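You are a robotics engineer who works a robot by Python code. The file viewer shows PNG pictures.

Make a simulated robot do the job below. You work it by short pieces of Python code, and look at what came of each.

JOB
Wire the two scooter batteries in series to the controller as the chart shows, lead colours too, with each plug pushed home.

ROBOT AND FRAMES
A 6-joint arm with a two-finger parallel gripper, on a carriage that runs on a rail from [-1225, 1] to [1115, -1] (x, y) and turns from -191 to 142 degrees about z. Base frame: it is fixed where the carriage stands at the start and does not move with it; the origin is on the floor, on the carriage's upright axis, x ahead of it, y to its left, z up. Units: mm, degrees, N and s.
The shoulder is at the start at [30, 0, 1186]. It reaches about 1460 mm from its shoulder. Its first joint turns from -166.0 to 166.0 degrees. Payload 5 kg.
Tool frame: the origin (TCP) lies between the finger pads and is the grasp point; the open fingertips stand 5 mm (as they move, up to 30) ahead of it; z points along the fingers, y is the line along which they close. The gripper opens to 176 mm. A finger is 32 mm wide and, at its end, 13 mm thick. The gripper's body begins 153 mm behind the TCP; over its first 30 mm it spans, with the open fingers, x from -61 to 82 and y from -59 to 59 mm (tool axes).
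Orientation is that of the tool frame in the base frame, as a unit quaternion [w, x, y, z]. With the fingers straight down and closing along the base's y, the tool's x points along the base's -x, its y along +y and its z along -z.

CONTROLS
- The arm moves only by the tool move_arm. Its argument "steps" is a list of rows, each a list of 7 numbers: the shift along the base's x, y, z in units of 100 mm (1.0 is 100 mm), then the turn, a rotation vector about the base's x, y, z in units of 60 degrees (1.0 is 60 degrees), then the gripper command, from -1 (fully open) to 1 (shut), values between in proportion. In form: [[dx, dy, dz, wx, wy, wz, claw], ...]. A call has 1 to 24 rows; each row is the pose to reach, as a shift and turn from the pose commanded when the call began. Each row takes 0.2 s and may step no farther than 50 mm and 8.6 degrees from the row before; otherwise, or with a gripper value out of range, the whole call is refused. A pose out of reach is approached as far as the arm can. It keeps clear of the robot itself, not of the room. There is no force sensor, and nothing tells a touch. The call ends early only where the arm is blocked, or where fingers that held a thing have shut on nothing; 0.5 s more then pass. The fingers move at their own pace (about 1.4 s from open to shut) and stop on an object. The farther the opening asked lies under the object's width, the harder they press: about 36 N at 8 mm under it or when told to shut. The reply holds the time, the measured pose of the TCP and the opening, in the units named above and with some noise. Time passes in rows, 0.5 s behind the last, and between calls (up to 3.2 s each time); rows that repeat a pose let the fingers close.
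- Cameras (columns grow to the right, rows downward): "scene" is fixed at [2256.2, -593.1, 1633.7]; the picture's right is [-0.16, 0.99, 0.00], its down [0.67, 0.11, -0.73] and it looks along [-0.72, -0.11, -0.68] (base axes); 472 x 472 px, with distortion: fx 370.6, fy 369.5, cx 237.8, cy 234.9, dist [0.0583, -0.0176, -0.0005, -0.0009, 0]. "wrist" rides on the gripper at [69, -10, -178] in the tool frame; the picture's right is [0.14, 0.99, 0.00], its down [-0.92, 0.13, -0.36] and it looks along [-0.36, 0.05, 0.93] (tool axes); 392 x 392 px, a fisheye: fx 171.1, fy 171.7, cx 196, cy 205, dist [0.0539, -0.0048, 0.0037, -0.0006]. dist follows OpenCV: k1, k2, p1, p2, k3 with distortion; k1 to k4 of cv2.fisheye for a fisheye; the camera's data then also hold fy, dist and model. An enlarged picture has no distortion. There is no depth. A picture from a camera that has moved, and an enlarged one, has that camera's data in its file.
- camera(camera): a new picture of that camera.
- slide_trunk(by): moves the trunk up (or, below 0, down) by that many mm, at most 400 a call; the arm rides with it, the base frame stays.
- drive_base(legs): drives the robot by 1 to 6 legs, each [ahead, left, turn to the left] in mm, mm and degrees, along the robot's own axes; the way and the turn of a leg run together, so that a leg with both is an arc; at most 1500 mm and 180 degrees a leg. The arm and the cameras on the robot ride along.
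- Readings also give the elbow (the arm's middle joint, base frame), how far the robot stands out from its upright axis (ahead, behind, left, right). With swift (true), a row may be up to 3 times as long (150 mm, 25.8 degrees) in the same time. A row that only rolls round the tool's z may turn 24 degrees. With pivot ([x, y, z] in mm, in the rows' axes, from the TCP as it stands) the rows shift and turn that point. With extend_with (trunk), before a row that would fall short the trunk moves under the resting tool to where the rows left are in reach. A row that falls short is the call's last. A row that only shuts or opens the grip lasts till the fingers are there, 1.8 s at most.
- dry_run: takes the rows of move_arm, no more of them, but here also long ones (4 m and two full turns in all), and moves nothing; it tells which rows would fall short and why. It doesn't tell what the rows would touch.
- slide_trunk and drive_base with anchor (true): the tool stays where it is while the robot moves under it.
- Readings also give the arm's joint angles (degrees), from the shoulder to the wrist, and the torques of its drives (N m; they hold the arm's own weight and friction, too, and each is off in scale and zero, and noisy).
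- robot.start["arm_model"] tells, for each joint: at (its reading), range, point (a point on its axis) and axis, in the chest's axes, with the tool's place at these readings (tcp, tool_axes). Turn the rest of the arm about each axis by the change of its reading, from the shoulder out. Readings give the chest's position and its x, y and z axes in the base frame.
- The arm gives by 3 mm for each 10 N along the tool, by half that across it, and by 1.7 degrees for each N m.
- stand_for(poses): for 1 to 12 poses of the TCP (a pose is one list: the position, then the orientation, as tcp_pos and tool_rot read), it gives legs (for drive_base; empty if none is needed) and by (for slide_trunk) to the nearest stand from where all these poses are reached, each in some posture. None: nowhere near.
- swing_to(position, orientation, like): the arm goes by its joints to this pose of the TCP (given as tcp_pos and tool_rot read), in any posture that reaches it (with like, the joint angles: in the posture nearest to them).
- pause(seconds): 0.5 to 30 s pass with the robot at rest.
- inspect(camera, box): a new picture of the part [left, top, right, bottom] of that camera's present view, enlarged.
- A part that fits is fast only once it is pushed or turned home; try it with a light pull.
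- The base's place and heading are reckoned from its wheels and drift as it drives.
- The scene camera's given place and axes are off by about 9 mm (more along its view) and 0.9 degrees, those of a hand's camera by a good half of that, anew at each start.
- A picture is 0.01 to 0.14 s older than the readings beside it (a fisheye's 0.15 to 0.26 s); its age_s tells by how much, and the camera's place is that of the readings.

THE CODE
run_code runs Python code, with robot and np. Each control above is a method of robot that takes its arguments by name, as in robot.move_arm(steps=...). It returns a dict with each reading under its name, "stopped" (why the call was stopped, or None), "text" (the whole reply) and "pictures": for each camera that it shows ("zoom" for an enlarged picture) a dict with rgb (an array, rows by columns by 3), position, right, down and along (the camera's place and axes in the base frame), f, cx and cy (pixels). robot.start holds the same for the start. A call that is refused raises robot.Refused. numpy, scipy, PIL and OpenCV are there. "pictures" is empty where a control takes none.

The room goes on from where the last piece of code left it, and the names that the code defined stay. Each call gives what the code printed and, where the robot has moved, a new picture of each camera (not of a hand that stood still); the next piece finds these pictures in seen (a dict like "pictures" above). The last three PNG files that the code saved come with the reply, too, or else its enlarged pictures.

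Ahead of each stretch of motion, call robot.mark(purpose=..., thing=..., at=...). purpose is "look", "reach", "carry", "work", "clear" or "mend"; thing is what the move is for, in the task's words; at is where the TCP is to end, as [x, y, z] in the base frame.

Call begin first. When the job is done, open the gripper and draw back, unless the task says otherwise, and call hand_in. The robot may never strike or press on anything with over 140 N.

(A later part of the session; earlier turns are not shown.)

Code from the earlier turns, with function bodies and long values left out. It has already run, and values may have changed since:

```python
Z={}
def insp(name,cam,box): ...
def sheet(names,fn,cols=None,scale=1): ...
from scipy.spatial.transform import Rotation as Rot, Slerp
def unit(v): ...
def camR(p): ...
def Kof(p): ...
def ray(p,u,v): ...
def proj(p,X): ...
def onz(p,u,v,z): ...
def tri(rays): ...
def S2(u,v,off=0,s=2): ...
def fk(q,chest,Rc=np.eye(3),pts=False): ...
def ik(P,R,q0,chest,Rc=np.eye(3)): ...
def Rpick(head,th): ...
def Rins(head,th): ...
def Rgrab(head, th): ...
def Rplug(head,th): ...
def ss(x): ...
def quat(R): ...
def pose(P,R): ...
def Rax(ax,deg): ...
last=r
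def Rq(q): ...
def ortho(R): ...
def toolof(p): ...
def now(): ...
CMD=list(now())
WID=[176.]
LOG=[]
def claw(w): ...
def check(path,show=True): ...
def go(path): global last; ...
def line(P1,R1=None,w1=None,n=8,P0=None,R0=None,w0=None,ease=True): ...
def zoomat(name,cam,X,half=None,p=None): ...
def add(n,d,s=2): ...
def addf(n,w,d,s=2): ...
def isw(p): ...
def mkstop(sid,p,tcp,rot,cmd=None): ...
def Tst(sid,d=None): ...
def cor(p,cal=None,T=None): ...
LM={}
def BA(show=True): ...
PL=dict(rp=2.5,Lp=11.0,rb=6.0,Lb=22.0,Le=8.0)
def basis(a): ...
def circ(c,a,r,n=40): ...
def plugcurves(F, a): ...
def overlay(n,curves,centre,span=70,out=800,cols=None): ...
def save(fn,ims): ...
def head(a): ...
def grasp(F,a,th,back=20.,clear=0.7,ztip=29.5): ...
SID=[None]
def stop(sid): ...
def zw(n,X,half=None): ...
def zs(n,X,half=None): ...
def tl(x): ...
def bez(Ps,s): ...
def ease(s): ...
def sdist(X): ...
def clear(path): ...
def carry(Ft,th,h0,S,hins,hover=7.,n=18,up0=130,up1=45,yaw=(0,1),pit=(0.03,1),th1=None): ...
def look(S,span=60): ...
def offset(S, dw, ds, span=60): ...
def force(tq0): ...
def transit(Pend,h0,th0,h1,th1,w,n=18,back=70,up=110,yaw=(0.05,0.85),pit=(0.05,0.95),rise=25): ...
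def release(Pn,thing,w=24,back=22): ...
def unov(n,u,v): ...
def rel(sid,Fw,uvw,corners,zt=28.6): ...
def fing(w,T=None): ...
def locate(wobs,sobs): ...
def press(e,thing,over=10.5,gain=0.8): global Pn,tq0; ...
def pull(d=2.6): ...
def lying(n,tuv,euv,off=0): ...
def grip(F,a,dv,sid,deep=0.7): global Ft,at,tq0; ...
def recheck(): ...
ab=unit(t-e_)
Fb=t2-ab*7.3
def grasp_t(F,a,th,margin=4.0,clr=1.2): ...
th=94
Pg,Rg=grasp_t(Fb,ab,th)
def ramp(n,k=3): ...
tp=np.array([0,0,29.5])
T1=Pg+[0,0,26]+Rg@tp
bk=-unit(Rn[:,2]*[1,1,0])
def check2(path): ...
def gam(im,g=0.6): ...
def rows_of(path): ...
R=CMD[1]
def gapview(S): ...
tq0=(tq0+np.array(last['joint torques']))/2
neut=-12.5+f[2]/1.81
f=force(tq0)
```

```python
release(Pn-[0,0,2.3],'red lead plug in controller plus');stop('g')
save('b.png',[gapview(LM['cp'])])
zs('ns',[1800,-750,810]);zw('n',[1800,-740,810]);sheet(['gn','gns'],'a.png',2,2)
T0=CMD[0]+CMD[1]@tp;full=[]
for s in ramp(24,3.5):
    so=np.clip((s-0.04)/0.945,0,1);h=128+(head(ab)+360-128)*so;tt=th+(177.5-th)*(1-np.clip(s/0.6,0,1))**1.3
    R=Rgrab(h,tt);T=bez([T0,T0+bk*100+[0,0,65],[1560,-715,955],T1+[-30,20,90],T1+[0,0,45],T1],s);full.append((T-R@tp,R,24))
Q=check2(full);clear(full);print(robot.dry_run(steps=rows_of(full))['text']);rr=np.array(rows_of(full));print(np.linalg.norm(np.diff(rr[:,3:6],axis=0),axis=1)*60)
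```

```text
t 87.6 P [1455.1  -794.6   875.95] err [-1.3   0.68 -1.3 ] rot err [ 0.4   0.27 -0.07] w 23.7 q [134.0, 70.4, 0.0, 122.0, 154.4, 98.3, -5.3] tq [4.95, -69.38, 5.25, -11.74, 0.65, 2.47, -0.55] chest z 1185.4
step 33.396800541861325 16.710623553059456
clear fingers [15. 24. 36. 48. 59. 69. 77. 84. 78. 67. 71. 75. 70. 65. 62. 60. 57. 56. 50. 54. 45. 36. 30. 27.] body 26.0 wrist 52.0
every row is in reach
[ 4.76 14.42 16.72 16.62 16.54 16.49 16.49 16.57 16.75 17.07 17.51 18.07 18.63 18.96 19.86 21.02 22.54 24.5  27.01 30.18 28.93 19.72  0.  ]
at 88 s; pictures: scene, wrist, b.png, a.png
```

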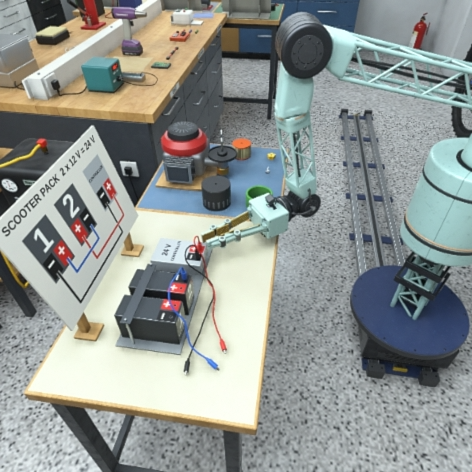

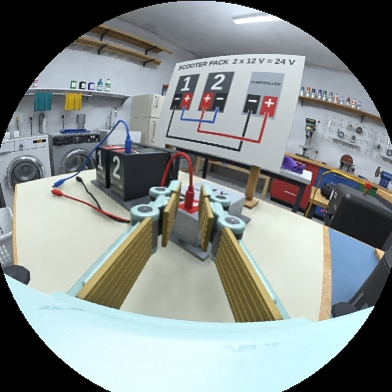

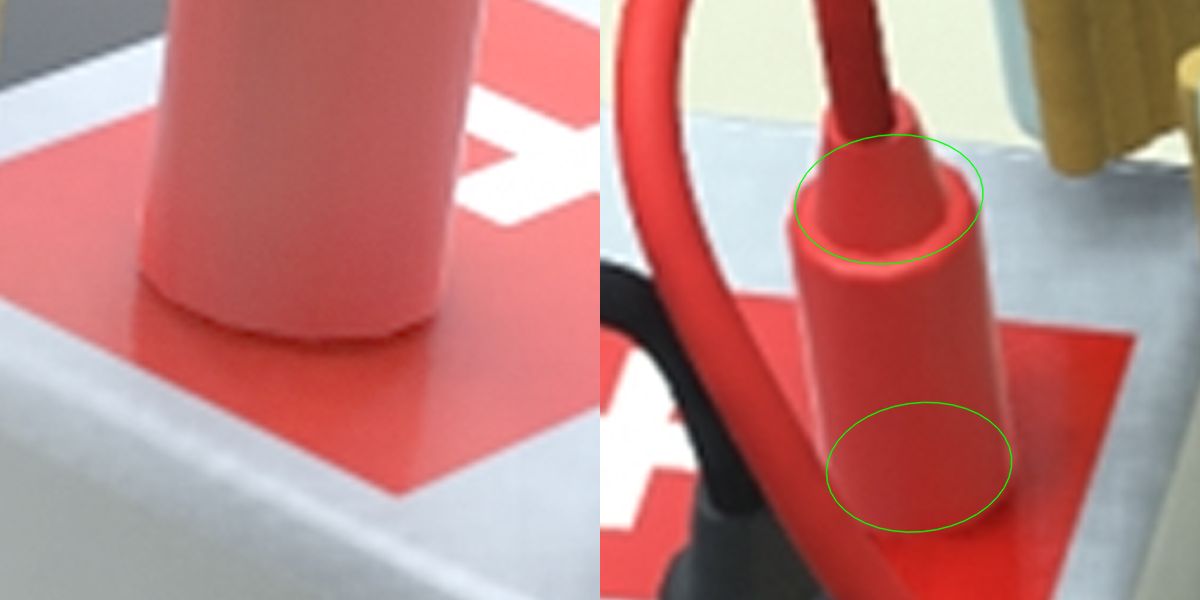

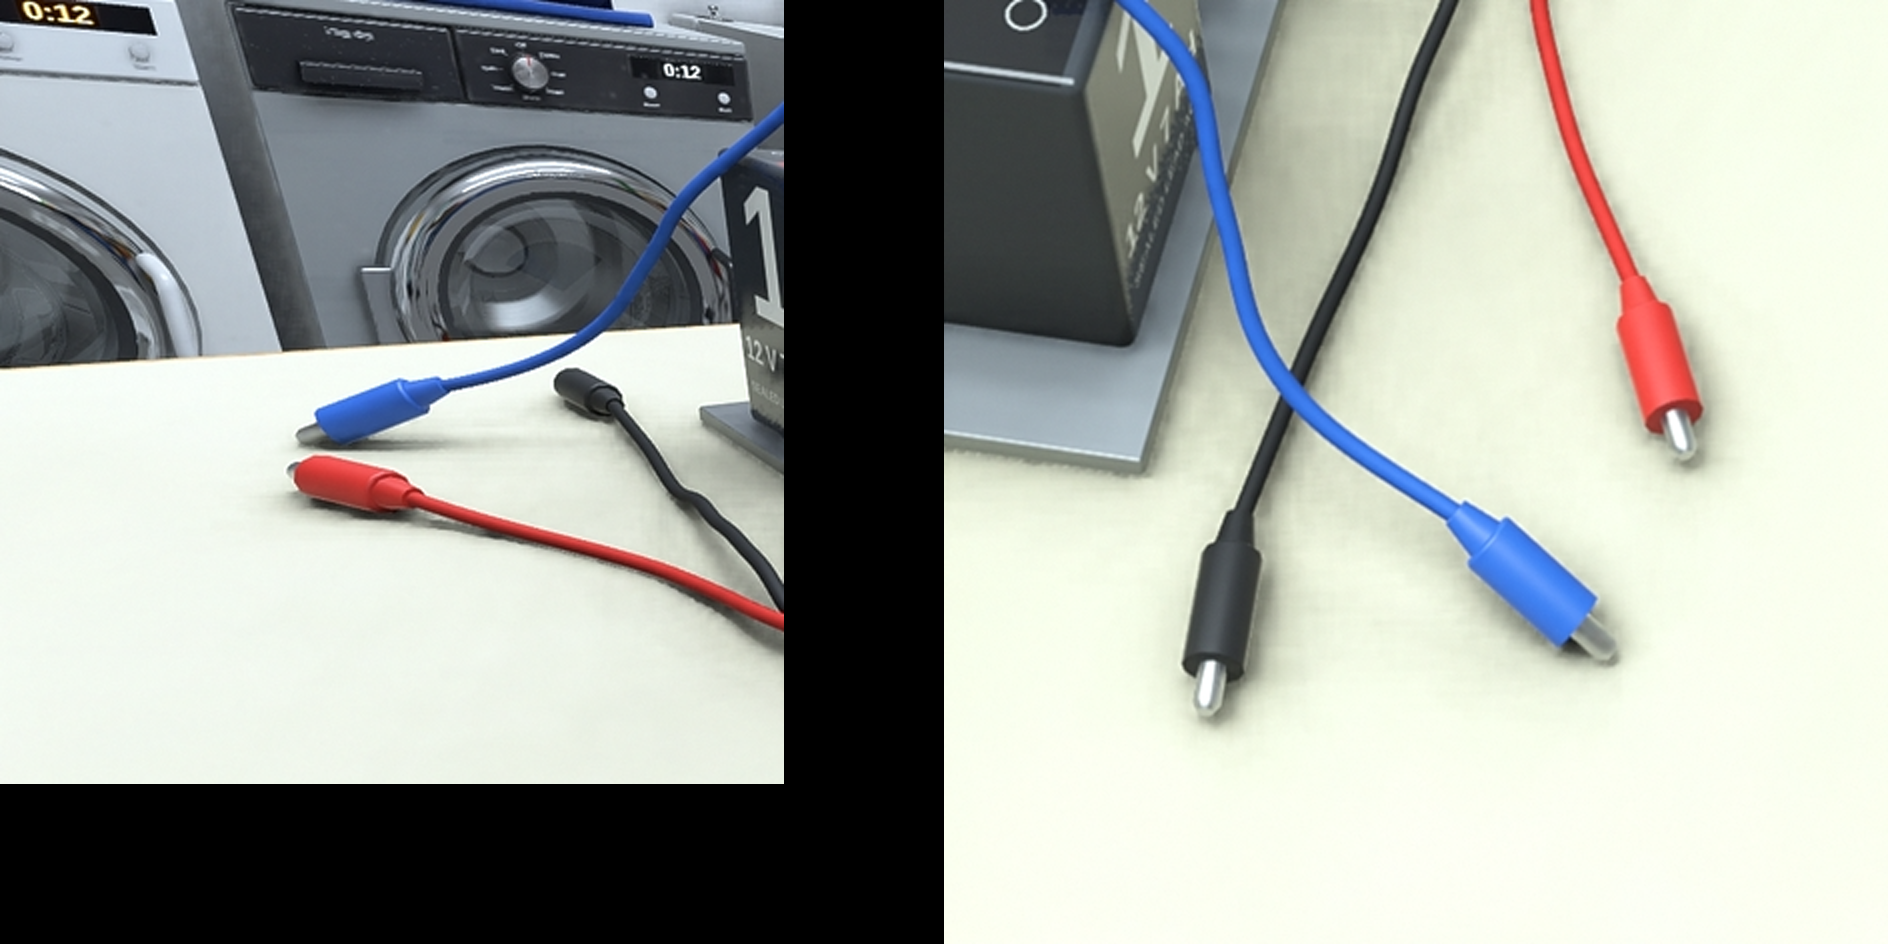

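```python
def pth(s):
    so=np.clip((s-0.04)/0.96,0,1);h=128+(head(ab)+360-128)*so;tt=th+(177.5-th)*(1-np.clip(s/0.6,0,1))**1.3
    R=Rgrab(h,tt);T=bez([T0,T0+bk*100+[0,0,65],[1560,-715,955],T1+[-30,20,90],T1+[0,0,45],T1],s);return (T-R@tp,R,24)
sg=np.linspace(0,1,300);rv=np.array(rows_of([pth(s) for s in sg]));L=np.r_[0,np.cumsum(np.hypot(np.linalg.norm(np.diff(rv[:,3:6],axis=0),axis=1)*60,np.linalg.norm(np.diff(rv[:,:3],axis=0),axis=1)*40))]
full=[pth(np.interp(u*L[-1],L,sg)) for u in ramp(24,3)]
Q=check2(full);rr=np.array(rows_of(full));print((np.linalg.norm(np.diff(rr[:,3:6],axis=0),axis=1)*60).max(),np.abs(np.diff(Q,axis=0)).max(0));tx=robot.dry_run(steps=rows_of(full))['text'];print(tx)
assert tx.startswith('every')
def go(path,**kw):
    global last
    r=robot.move_arm(steps=rows_of(path),**kw);last=r
    CMD[0],CMD[1],WID[0]=np.array(path[-1][0],float),path[-1][1],path[-1][2]
    P,R=now();LOG.append((r['tcp_pos'],r['tool_rot'],P,R,CMD[0].copy(),CMD[1].copy()))
    print('t',r['t'],'P',P,'err',P-CMD[0],'rot err',Rot.from_matrix(R@CMD[1].T).as_rotvec(degrees=True),'w',r['width'],'q',r['joint angles'],'tq',r['joint torques'])
    if r['stopped']: print('STOPPED',r['text']);CMD[0],CMD[1]=P,R
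    return r
robot.mark(purpose='reach',thing='blue lead, second plug',at=Pg.tolist())
go(full,swift=True);stop('h')
zw('1',Fb-ab*10);zs('s',Fb);zw('2',(LM['s1m']+LM['p1'])/2)
save('a.png',[overlay(n,plugcurves(Fb,ab)+fing(24),Fb-ab*10,70,800) for n in ['h1','hs']])
save('b.png',[overlay('h2',[circ(LM[k],[0,0,1],3.7) for k in ('s1m','s1p')],(LM['s1m']+LM['p1'])/2,110,800)])
```

```text
step 33.79746369924382 19.98424034365675
21.386063808468577 [ 5.02  6.17  0.   10.97 28.18 18.27 17.56  0.  ]
every row is in reach
t 93.3 P [1813.35 -729.66  856.18] err [-1.27  1.   -1.16] rot err [ 0.07  0.02 -0.13] w 23.7 q [103.1, 64.2, 0.0, 61.7, -4.6, 52.7, -109.3] tq [3.62, -82.35, 5.77, -36.0, 0.79, -0.02, -0.65]
at 93 s; pictures: scene, wrist, a.png, b.png
```

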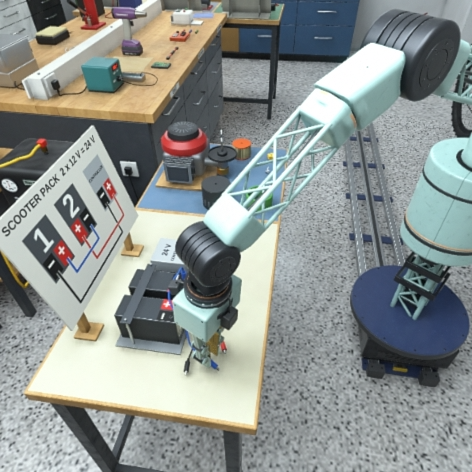

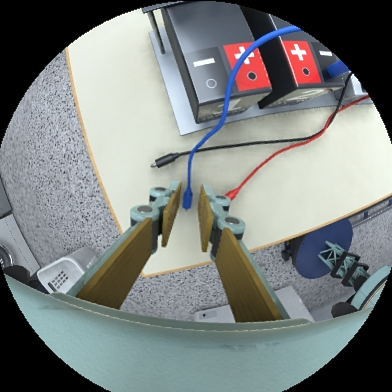

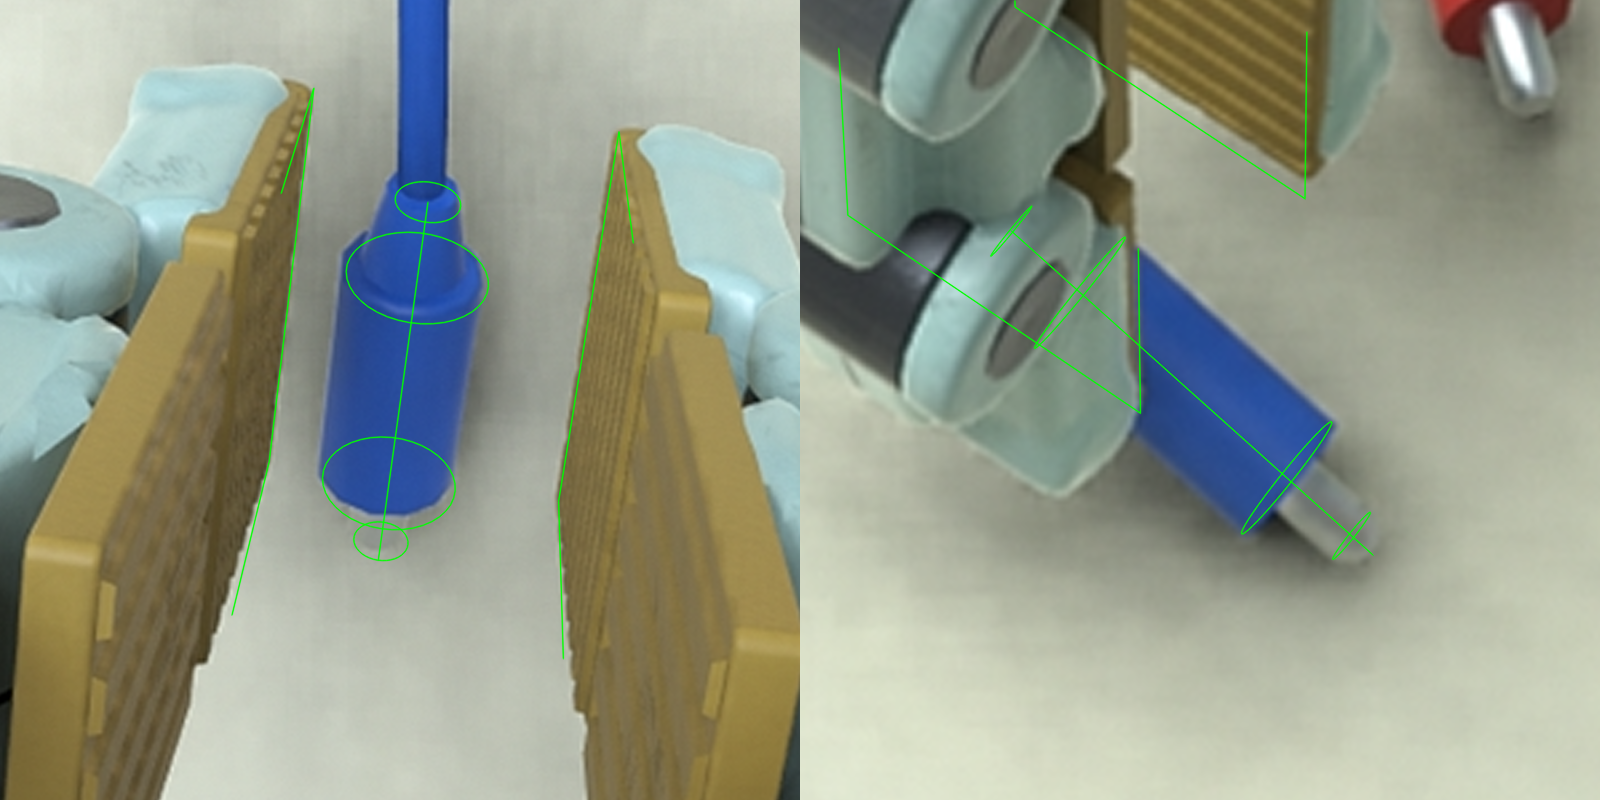

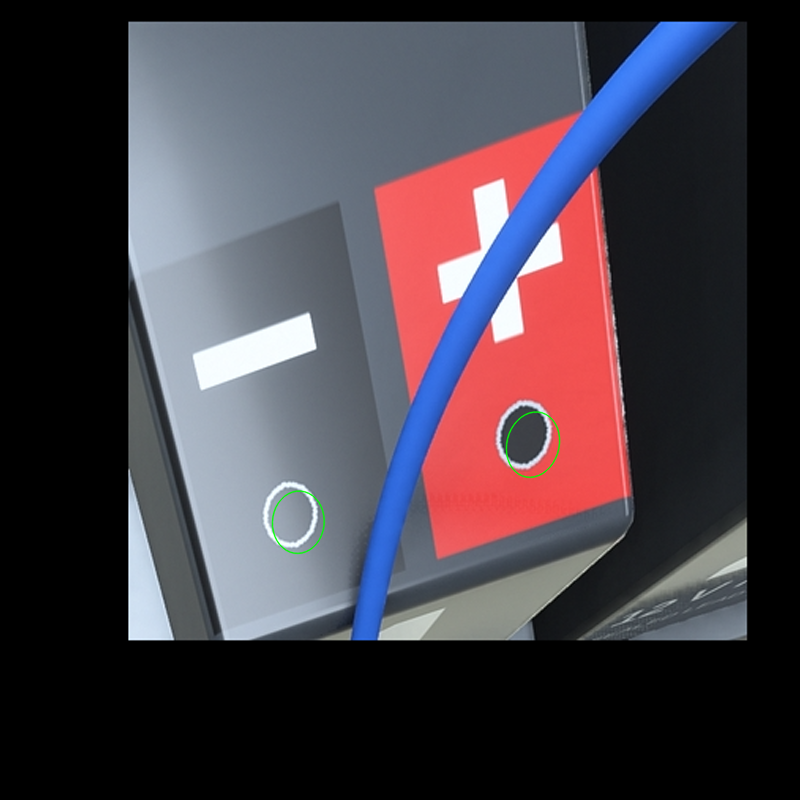

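```python
dv=locate([('h1',Fb,(385,470)),('h1',Fb-24*ab,(412,269)),('h2',LM['s1m'],(290,515)),('h2',LM['s1p'],(523,434)),('h2',LM['m1'],(255,351))],[('hs',np.array([-15.8,12,29.5]),(506,180))])
zw('k',[1838,-780,806]);zw('r',[1765,-710,806])
Pg2=Pg-dv+[0,0,0.3];tq0=np.array(last['joint torques'])
go(line(Pg2,Rg,24,n=4)+[(Pg2,Rg,0)]);stop('i');force(tq0)
at=Rg.T@ab;Ft=Rg.T@(Fb-Pg-[0,0,0.3]);print(Ft,at)
zw('1',tl([-8,0,25]));zs('s',Fb);zw('2',(LM['s1m']+LM['s1p'])/2);P,R=Tst('i')
save('a.png',[overlay(n,plugcurves(P+R@Ft,R@at)+fing(12),Fb-ab*10,60,800) for n in ['i1','is']])
save('b.png',[overlay('i2',[circ(LM[k],[0,0,1],3.7) for k in ('s1m','s1p')],(LM['s1m']+LM['p1'])/2,110,800)])
```

```text
d [-0.43  0.99  0.66 -0.07 -0.06 -0.13] vs cmd [-2.27  1.62 -1.  ] res 2.3
t 95.1 P [1817.46 -733.37  830.84] err [ 0.56 -1.08 -1.8 ] rot err [0.15 0.1  0.  ] w 11.9 q [103.0, 66.0, 0.0, 60.8, -4.7, 52.0, -109.2] tq [3.48, -85.55, 5.38, -35.96, 0.76, 0.03, -0.55]
force on plug [ 0.16 -0.12 -2.63]
[-22.28   0.    24.66] [-0.93 -0.    0.36]
at 95 s; pictures: scene, wrist, a.png, b.png
```

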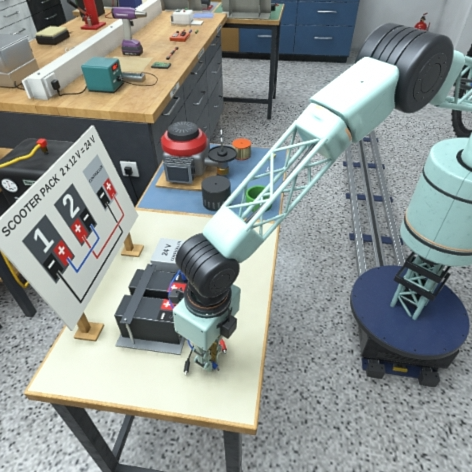

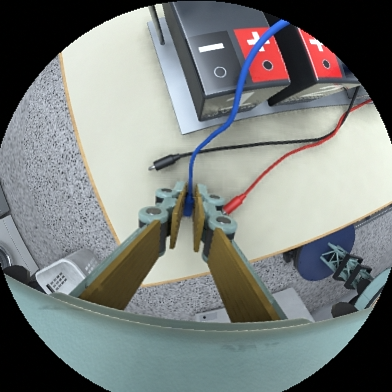

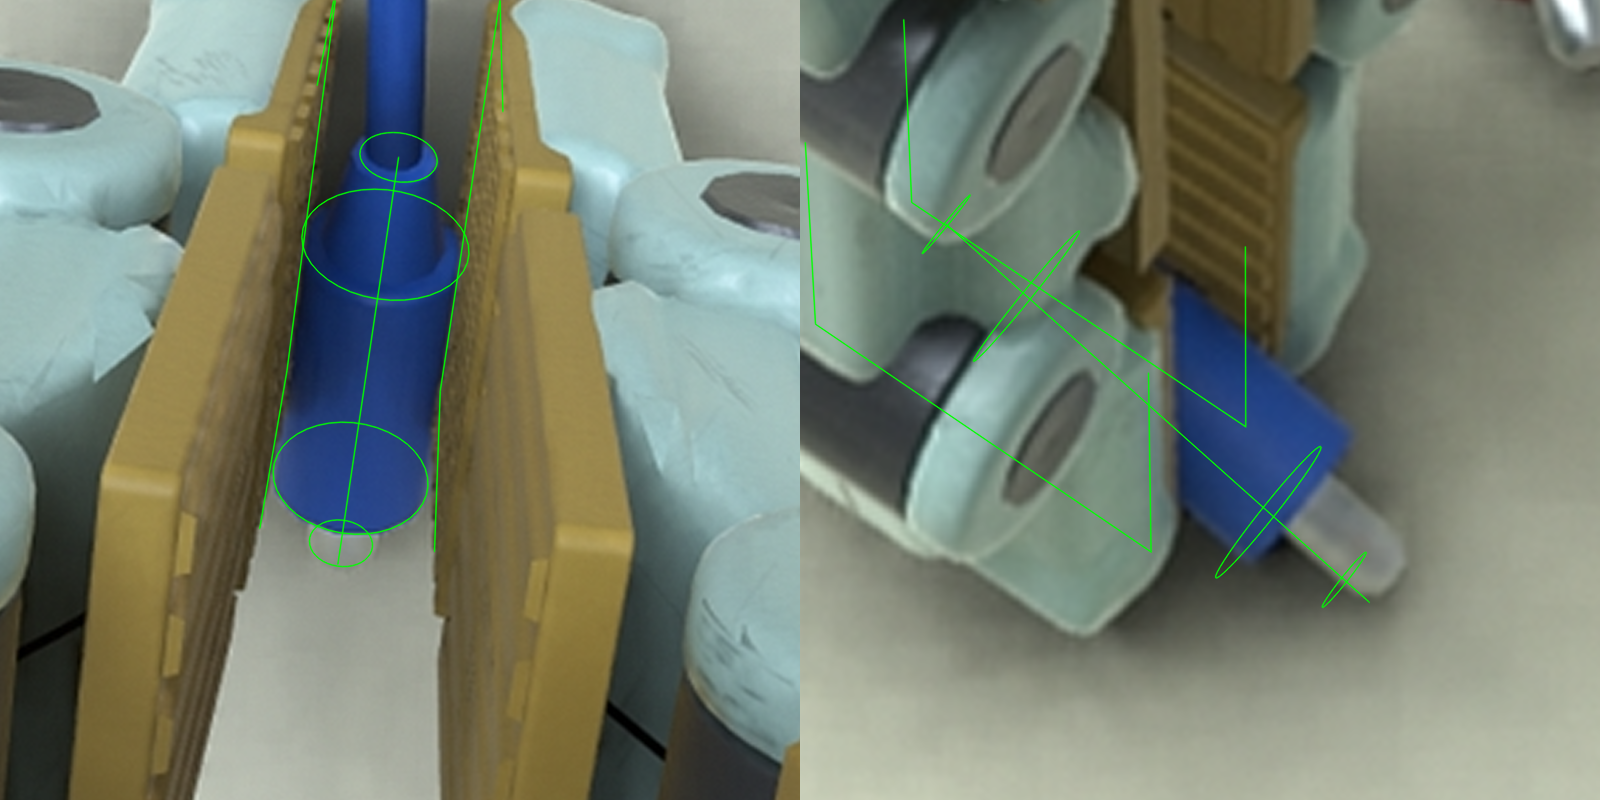

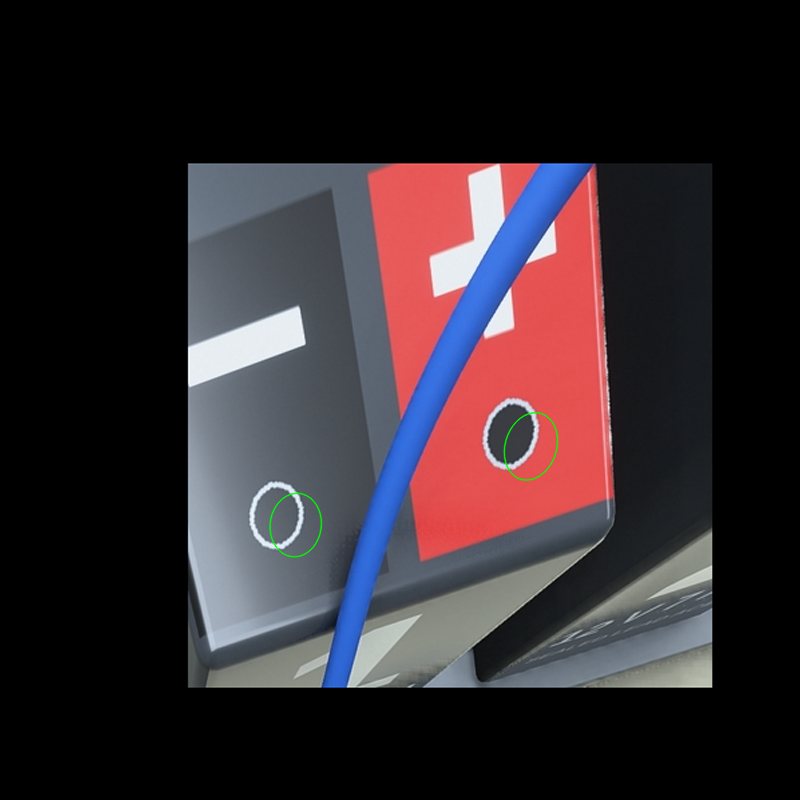

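```python
Ft=np.array([-22.2,0.2,24.6]);tilt=np.degrees(np.arcsin(at[2]))
path=carry(Ft,th,head(ab),LM['s1p']+[1.5,-2.0,1.7],-92,yaw=(0.05,0.95),n=15,hover=5,up0=125,up1=45,th1=180-tilt);Q=check(path);clear(path)
assert np.abs(Q[:,4]).max()<158 and Q[:,5].min()>15
robot.mark(purpose='carry',thing='blue lead plug to battery 1 plus',at=path[-1][0].tolist())
go(path);stop('j');look(LM['s1p'])
zw('2',LM['s1p']+[45,0,0]);zw('3',LM['s1p']-[50,0,0]);sheet(['j2','j3'],'c.png',2,2)
```

```text
rows 15 step 21.5 6.1 qmin [  97.   54.    0.   61. -118.   39. -109.    0.] qmax [103.  66.   0.  97.  -5.  56. -22.   0.] dq [ 1.  2.  0.  4. 13.  4. 11.  0.] every row is in reach
clear fingers [16. 33. 52. 55. 43. 36. 40. 39. 37. 38. 37. 34. 30. 25. 21.] body 107.0 wrist 207.0
t 98.6 P [1731.5  -814.7   944.07] err [-1.14  0.52 -1.7 ] rot err [-0.13 -0.06  0.24] w 11.9 q [97.3, 59.5, 0.0, 97.3, -118.8, 56.1, -21.7] tq [3.73, -76.59, 4.51, -28.42, 0.08, 2.02, -0.59]
at 99 s; pictures: scene, wrist, a.png, b.png, c.png
```

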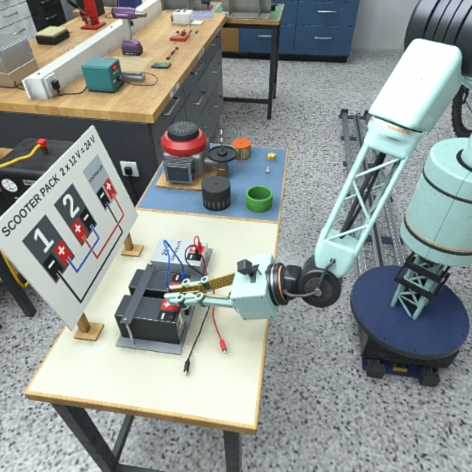

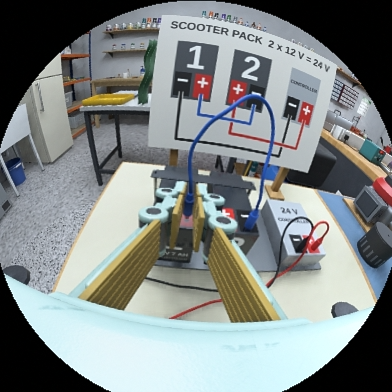

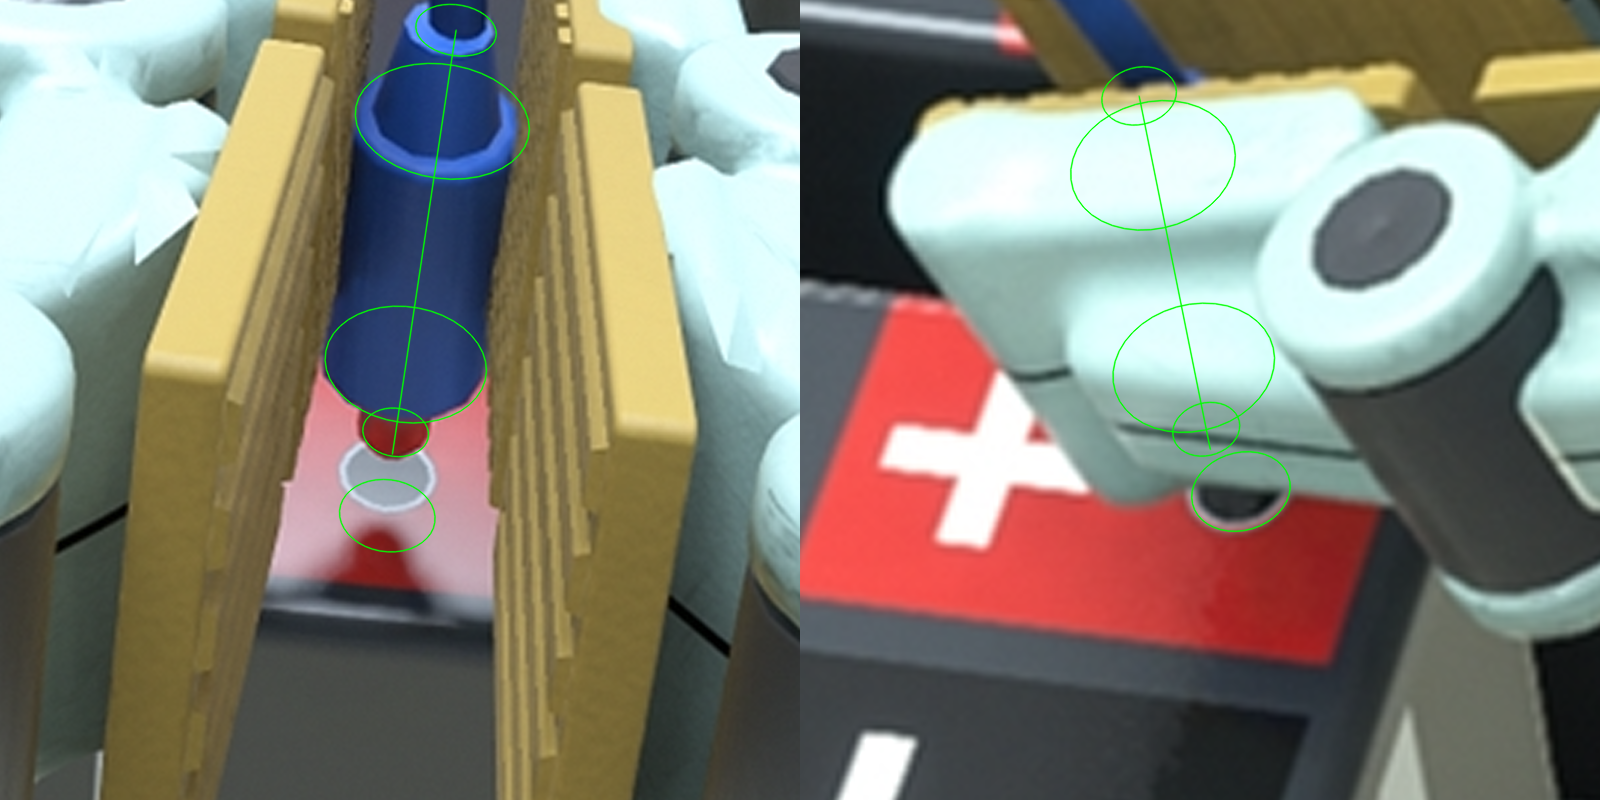

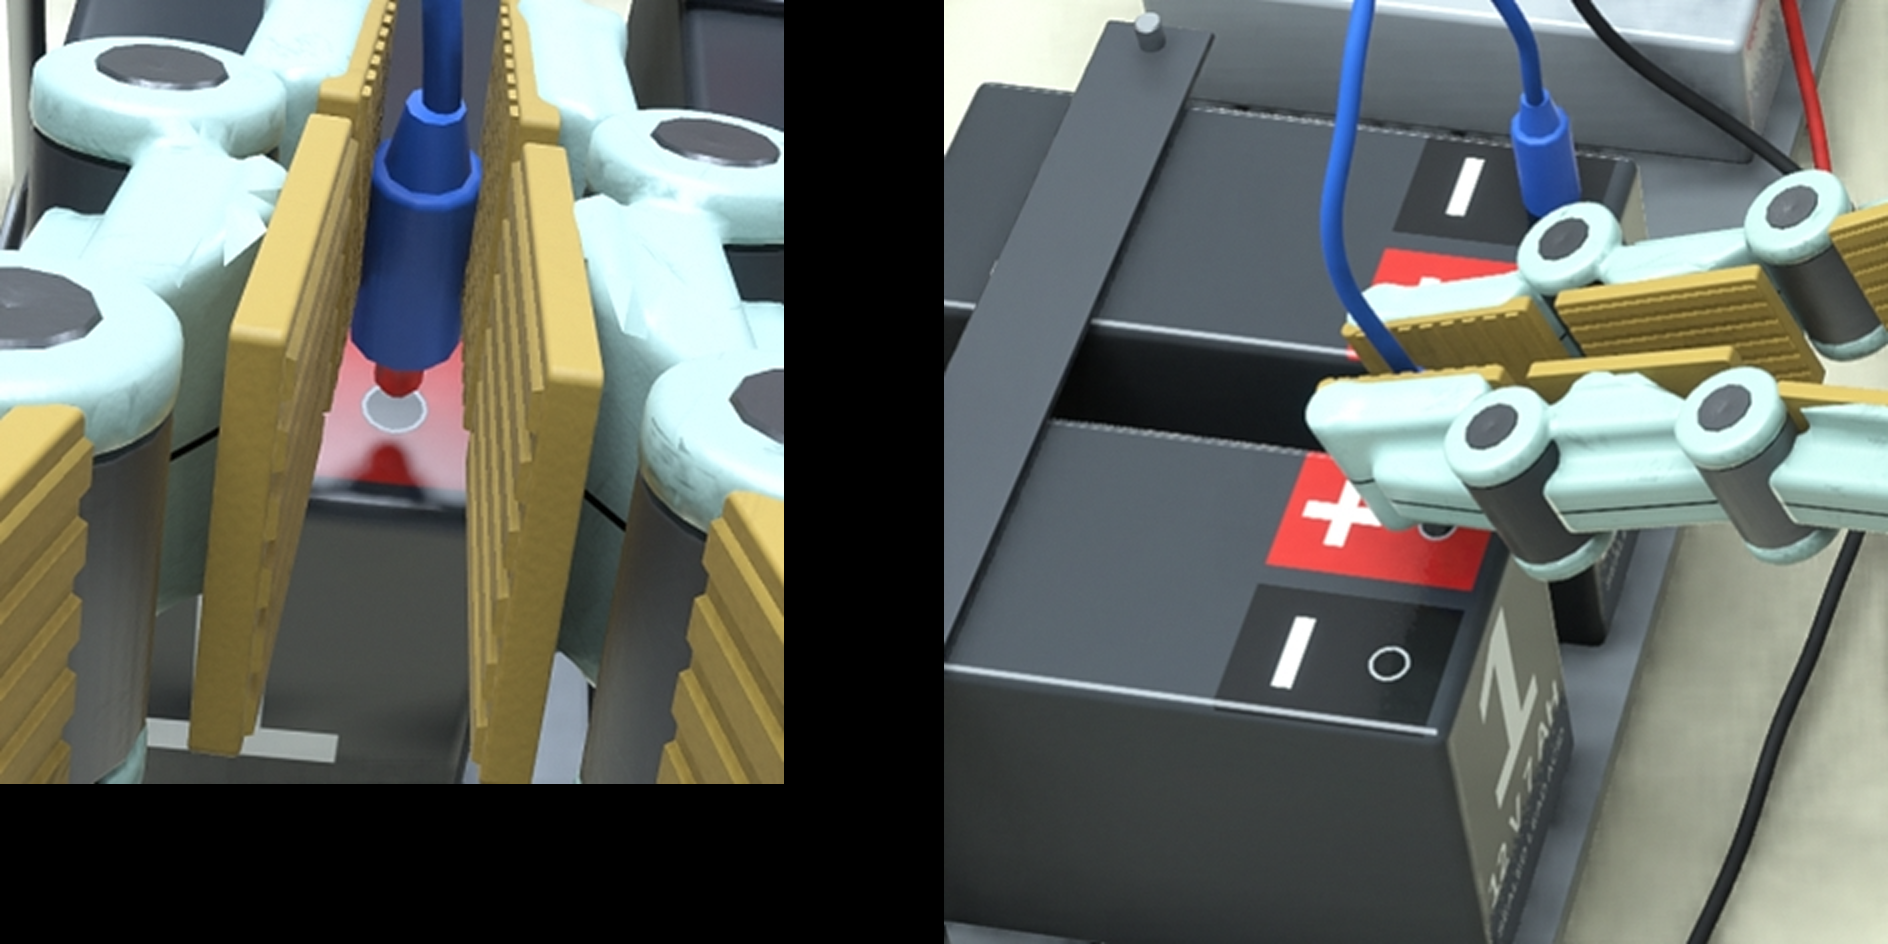

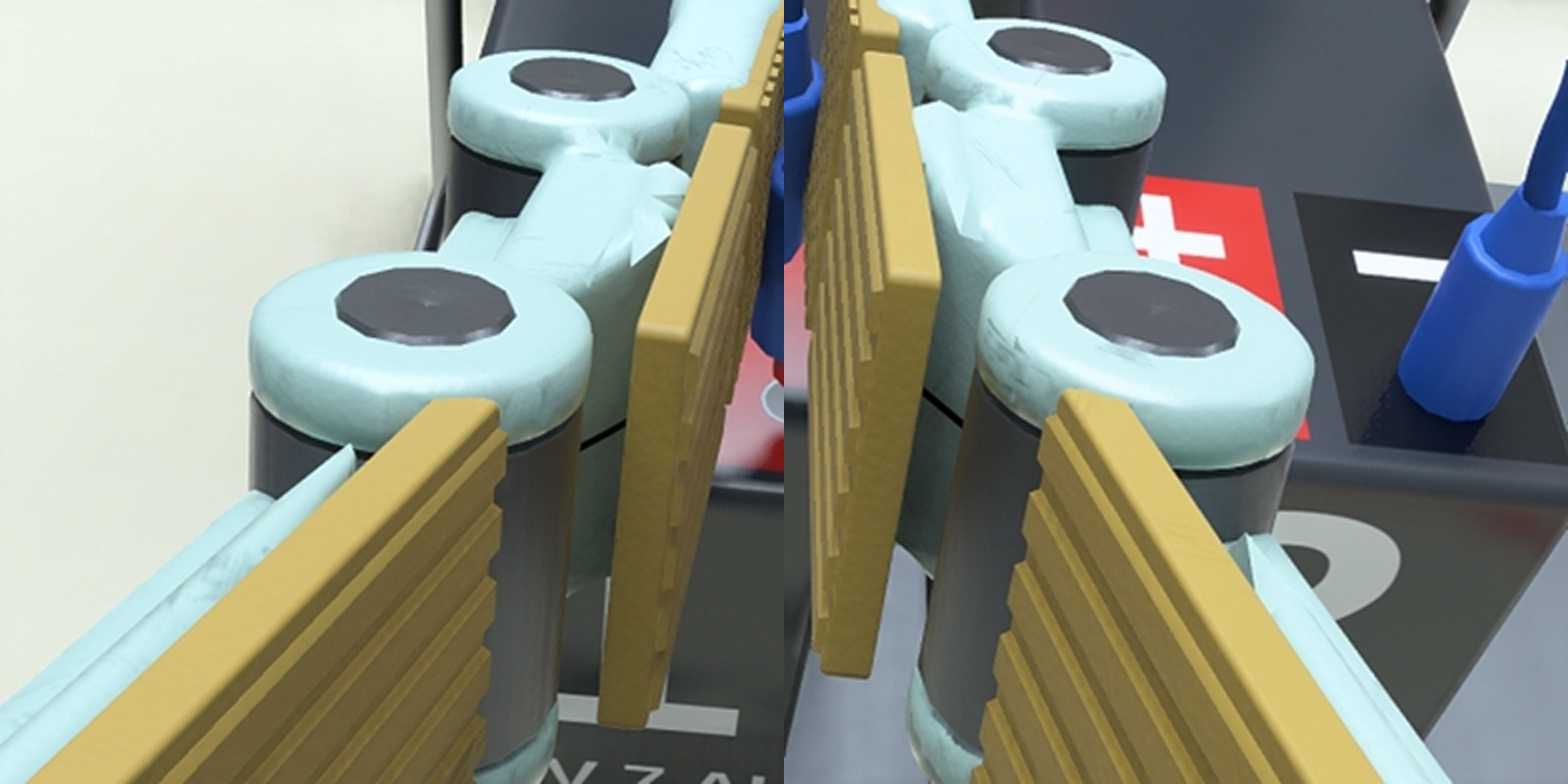

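```python
HUB={}
for k,uvw,obs in [('L',(160,65),{'R':(1601,354),'X':(1596,364)}),('R',(716,142),{'R':(1499,244),'X':(1513,252)})]:
    rays=[ray(cor(Z['R1'],T=(np.zeros(3),np.eye(3))),*S2(*uvw))]
    for s,d in (('R',[-0.49,1.65,-1.37]),('X',[-1.72,1.83,-1.38])):
        P,R=Tst(s,np.r_[d,0,0,0]);o,dd=ray(cor(Z[s+'s']),*S2(*obs[s],944));rays.append((R.T@(o-P),R.T@dd))
    HUB[k],r_=tri(rays);print(k,HUB[k],r_)
def offset2(S,ring,hubs,dpin=(0,0)):
    s=SID[0];Z[s+'S']=dict(Z[s+'s']);Z[s+'S']['M']=np.array([[2,0,944.5],[0,2,0.5]])
    locate([(s+'1',S,np.array(ring)-dpin)]*3,[(s+'S',HUB[k],uv) for k,uv in hubs.items()])
    e=tl(Ft+at*PL['Lp'])-S;print('tip - socket',e);return e
e=offset2(LM['s1p'],(388,475),{'L':(1490,427),'R':(1563,238)},(-1,1))
```

```text
L [ 17.5  -23.66 -17.09] [np.float64(0.1683116757281643), np.float64(0.5551778841099486), np.float64(0.49817572165965013)]
R [ 17.61  22.93 -16.73] [np.float64(0.11119845561736234), np.float64(0.2726879356159637), np.float64(0.23270360176329202)]
d [-0.24  3.62 -0.44  0.06 -0.05  0.  ] vs cmd [-1.63  4.09 -2.07] res 2.4
tip - socket [0.02 2.   4.66]
at 99 s; pictures: none, as the robot has not moved
```

```python
e=np.array([0.0,1.85,4.65])
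def press(e,thing,over=10.5,gain=1.0):
    global Pn,tq0
    tq0=np.array(last['joint torques']);R=CMD[1];Pa=CMD[0]-gain*e*[1,1,0];D=e[2]+PL['Lp'];Pn=Pa-[0,0,D]
    robot.mark(purpose='work',thing=thing,at=Pn.tolist())
    go([(Pa-[0,0,d],R,0) for d in [0.8,e[2]-1.5]+list(np.linspace(e[2]+2,D+over,6))])
press(e,'push blue plug home in battery 1 plus');stop('k');f=force(tq0);look(LM['s1p'])
save('b.png',[gam(overlay('k1',[],LM['s1p'],30,700),0.7)])
```

```text
t 100.4 P [1730.8  -814.71  929.32] err [-1.84  2.37  8.7 ] rot err [-0.87  0.01  0.1 ] w 11.9 q [97.2, 61.1, 0.0, 96.5, -119.3, 57.1, -20.7] tq [4.97, -53.68, 5.49, -16.54, 1.47, -3.05, -0.38]
force on plug [ 0.15  1.92 18.26]
at 100 s; pictures: scene, wrist, a.png, b.png
```

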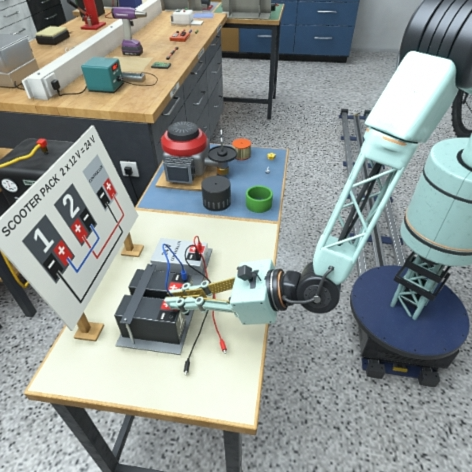

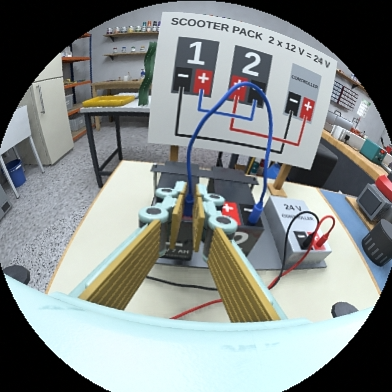

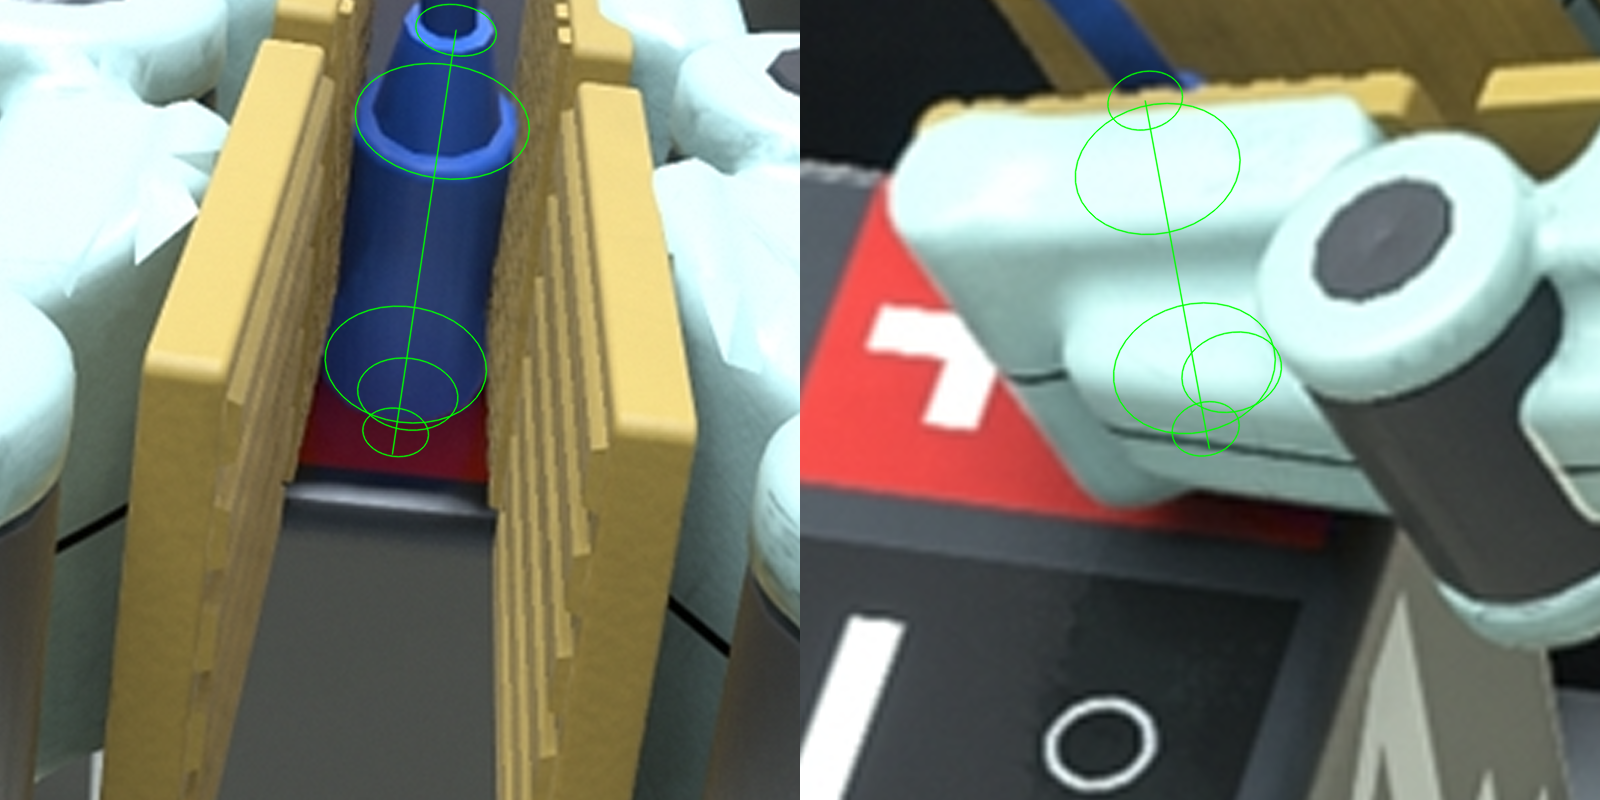

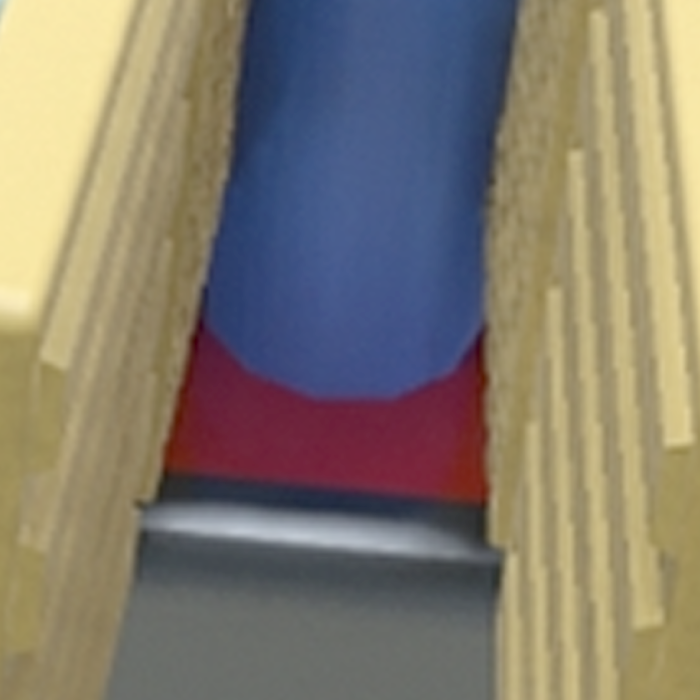

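```python
def tug(neut):
    R=CMD[1];go([(Pn+[0,0,neut+z],R,0) for z in (-4,1.7,2.2,-0.1)])
neut=-0.2;tug(neut);stop('l');f=force(tq0);look(LM['s1p'])
save('a.png',[gam(overlay(n,[],LM['s1p'],30,700),0.7) for n in ('k1','l1')])
zs('ns',[1800,-750,810]);sheet(['lns'],'b.png',1,2);sheet(['hr','hk'],'c.png',2,2)
```

```text
t 101.4 P [1731.81 -815.54  930.17] err [-0.84  1.54 -0.65] rot err [ 0.2  -0.01  0.16] w 11.9 q [97.4, 60.5, 0.0, 96.6, -118.8, 55.8, -21.5] tq [5.84, -77.74, 5.29, -31.28, -0.35, 2.71, -0.64]
force on plug [-0.61  4.95 -0.33]
at 101 s; pictures: scene, wrist, a.png, b.png, c.png
```

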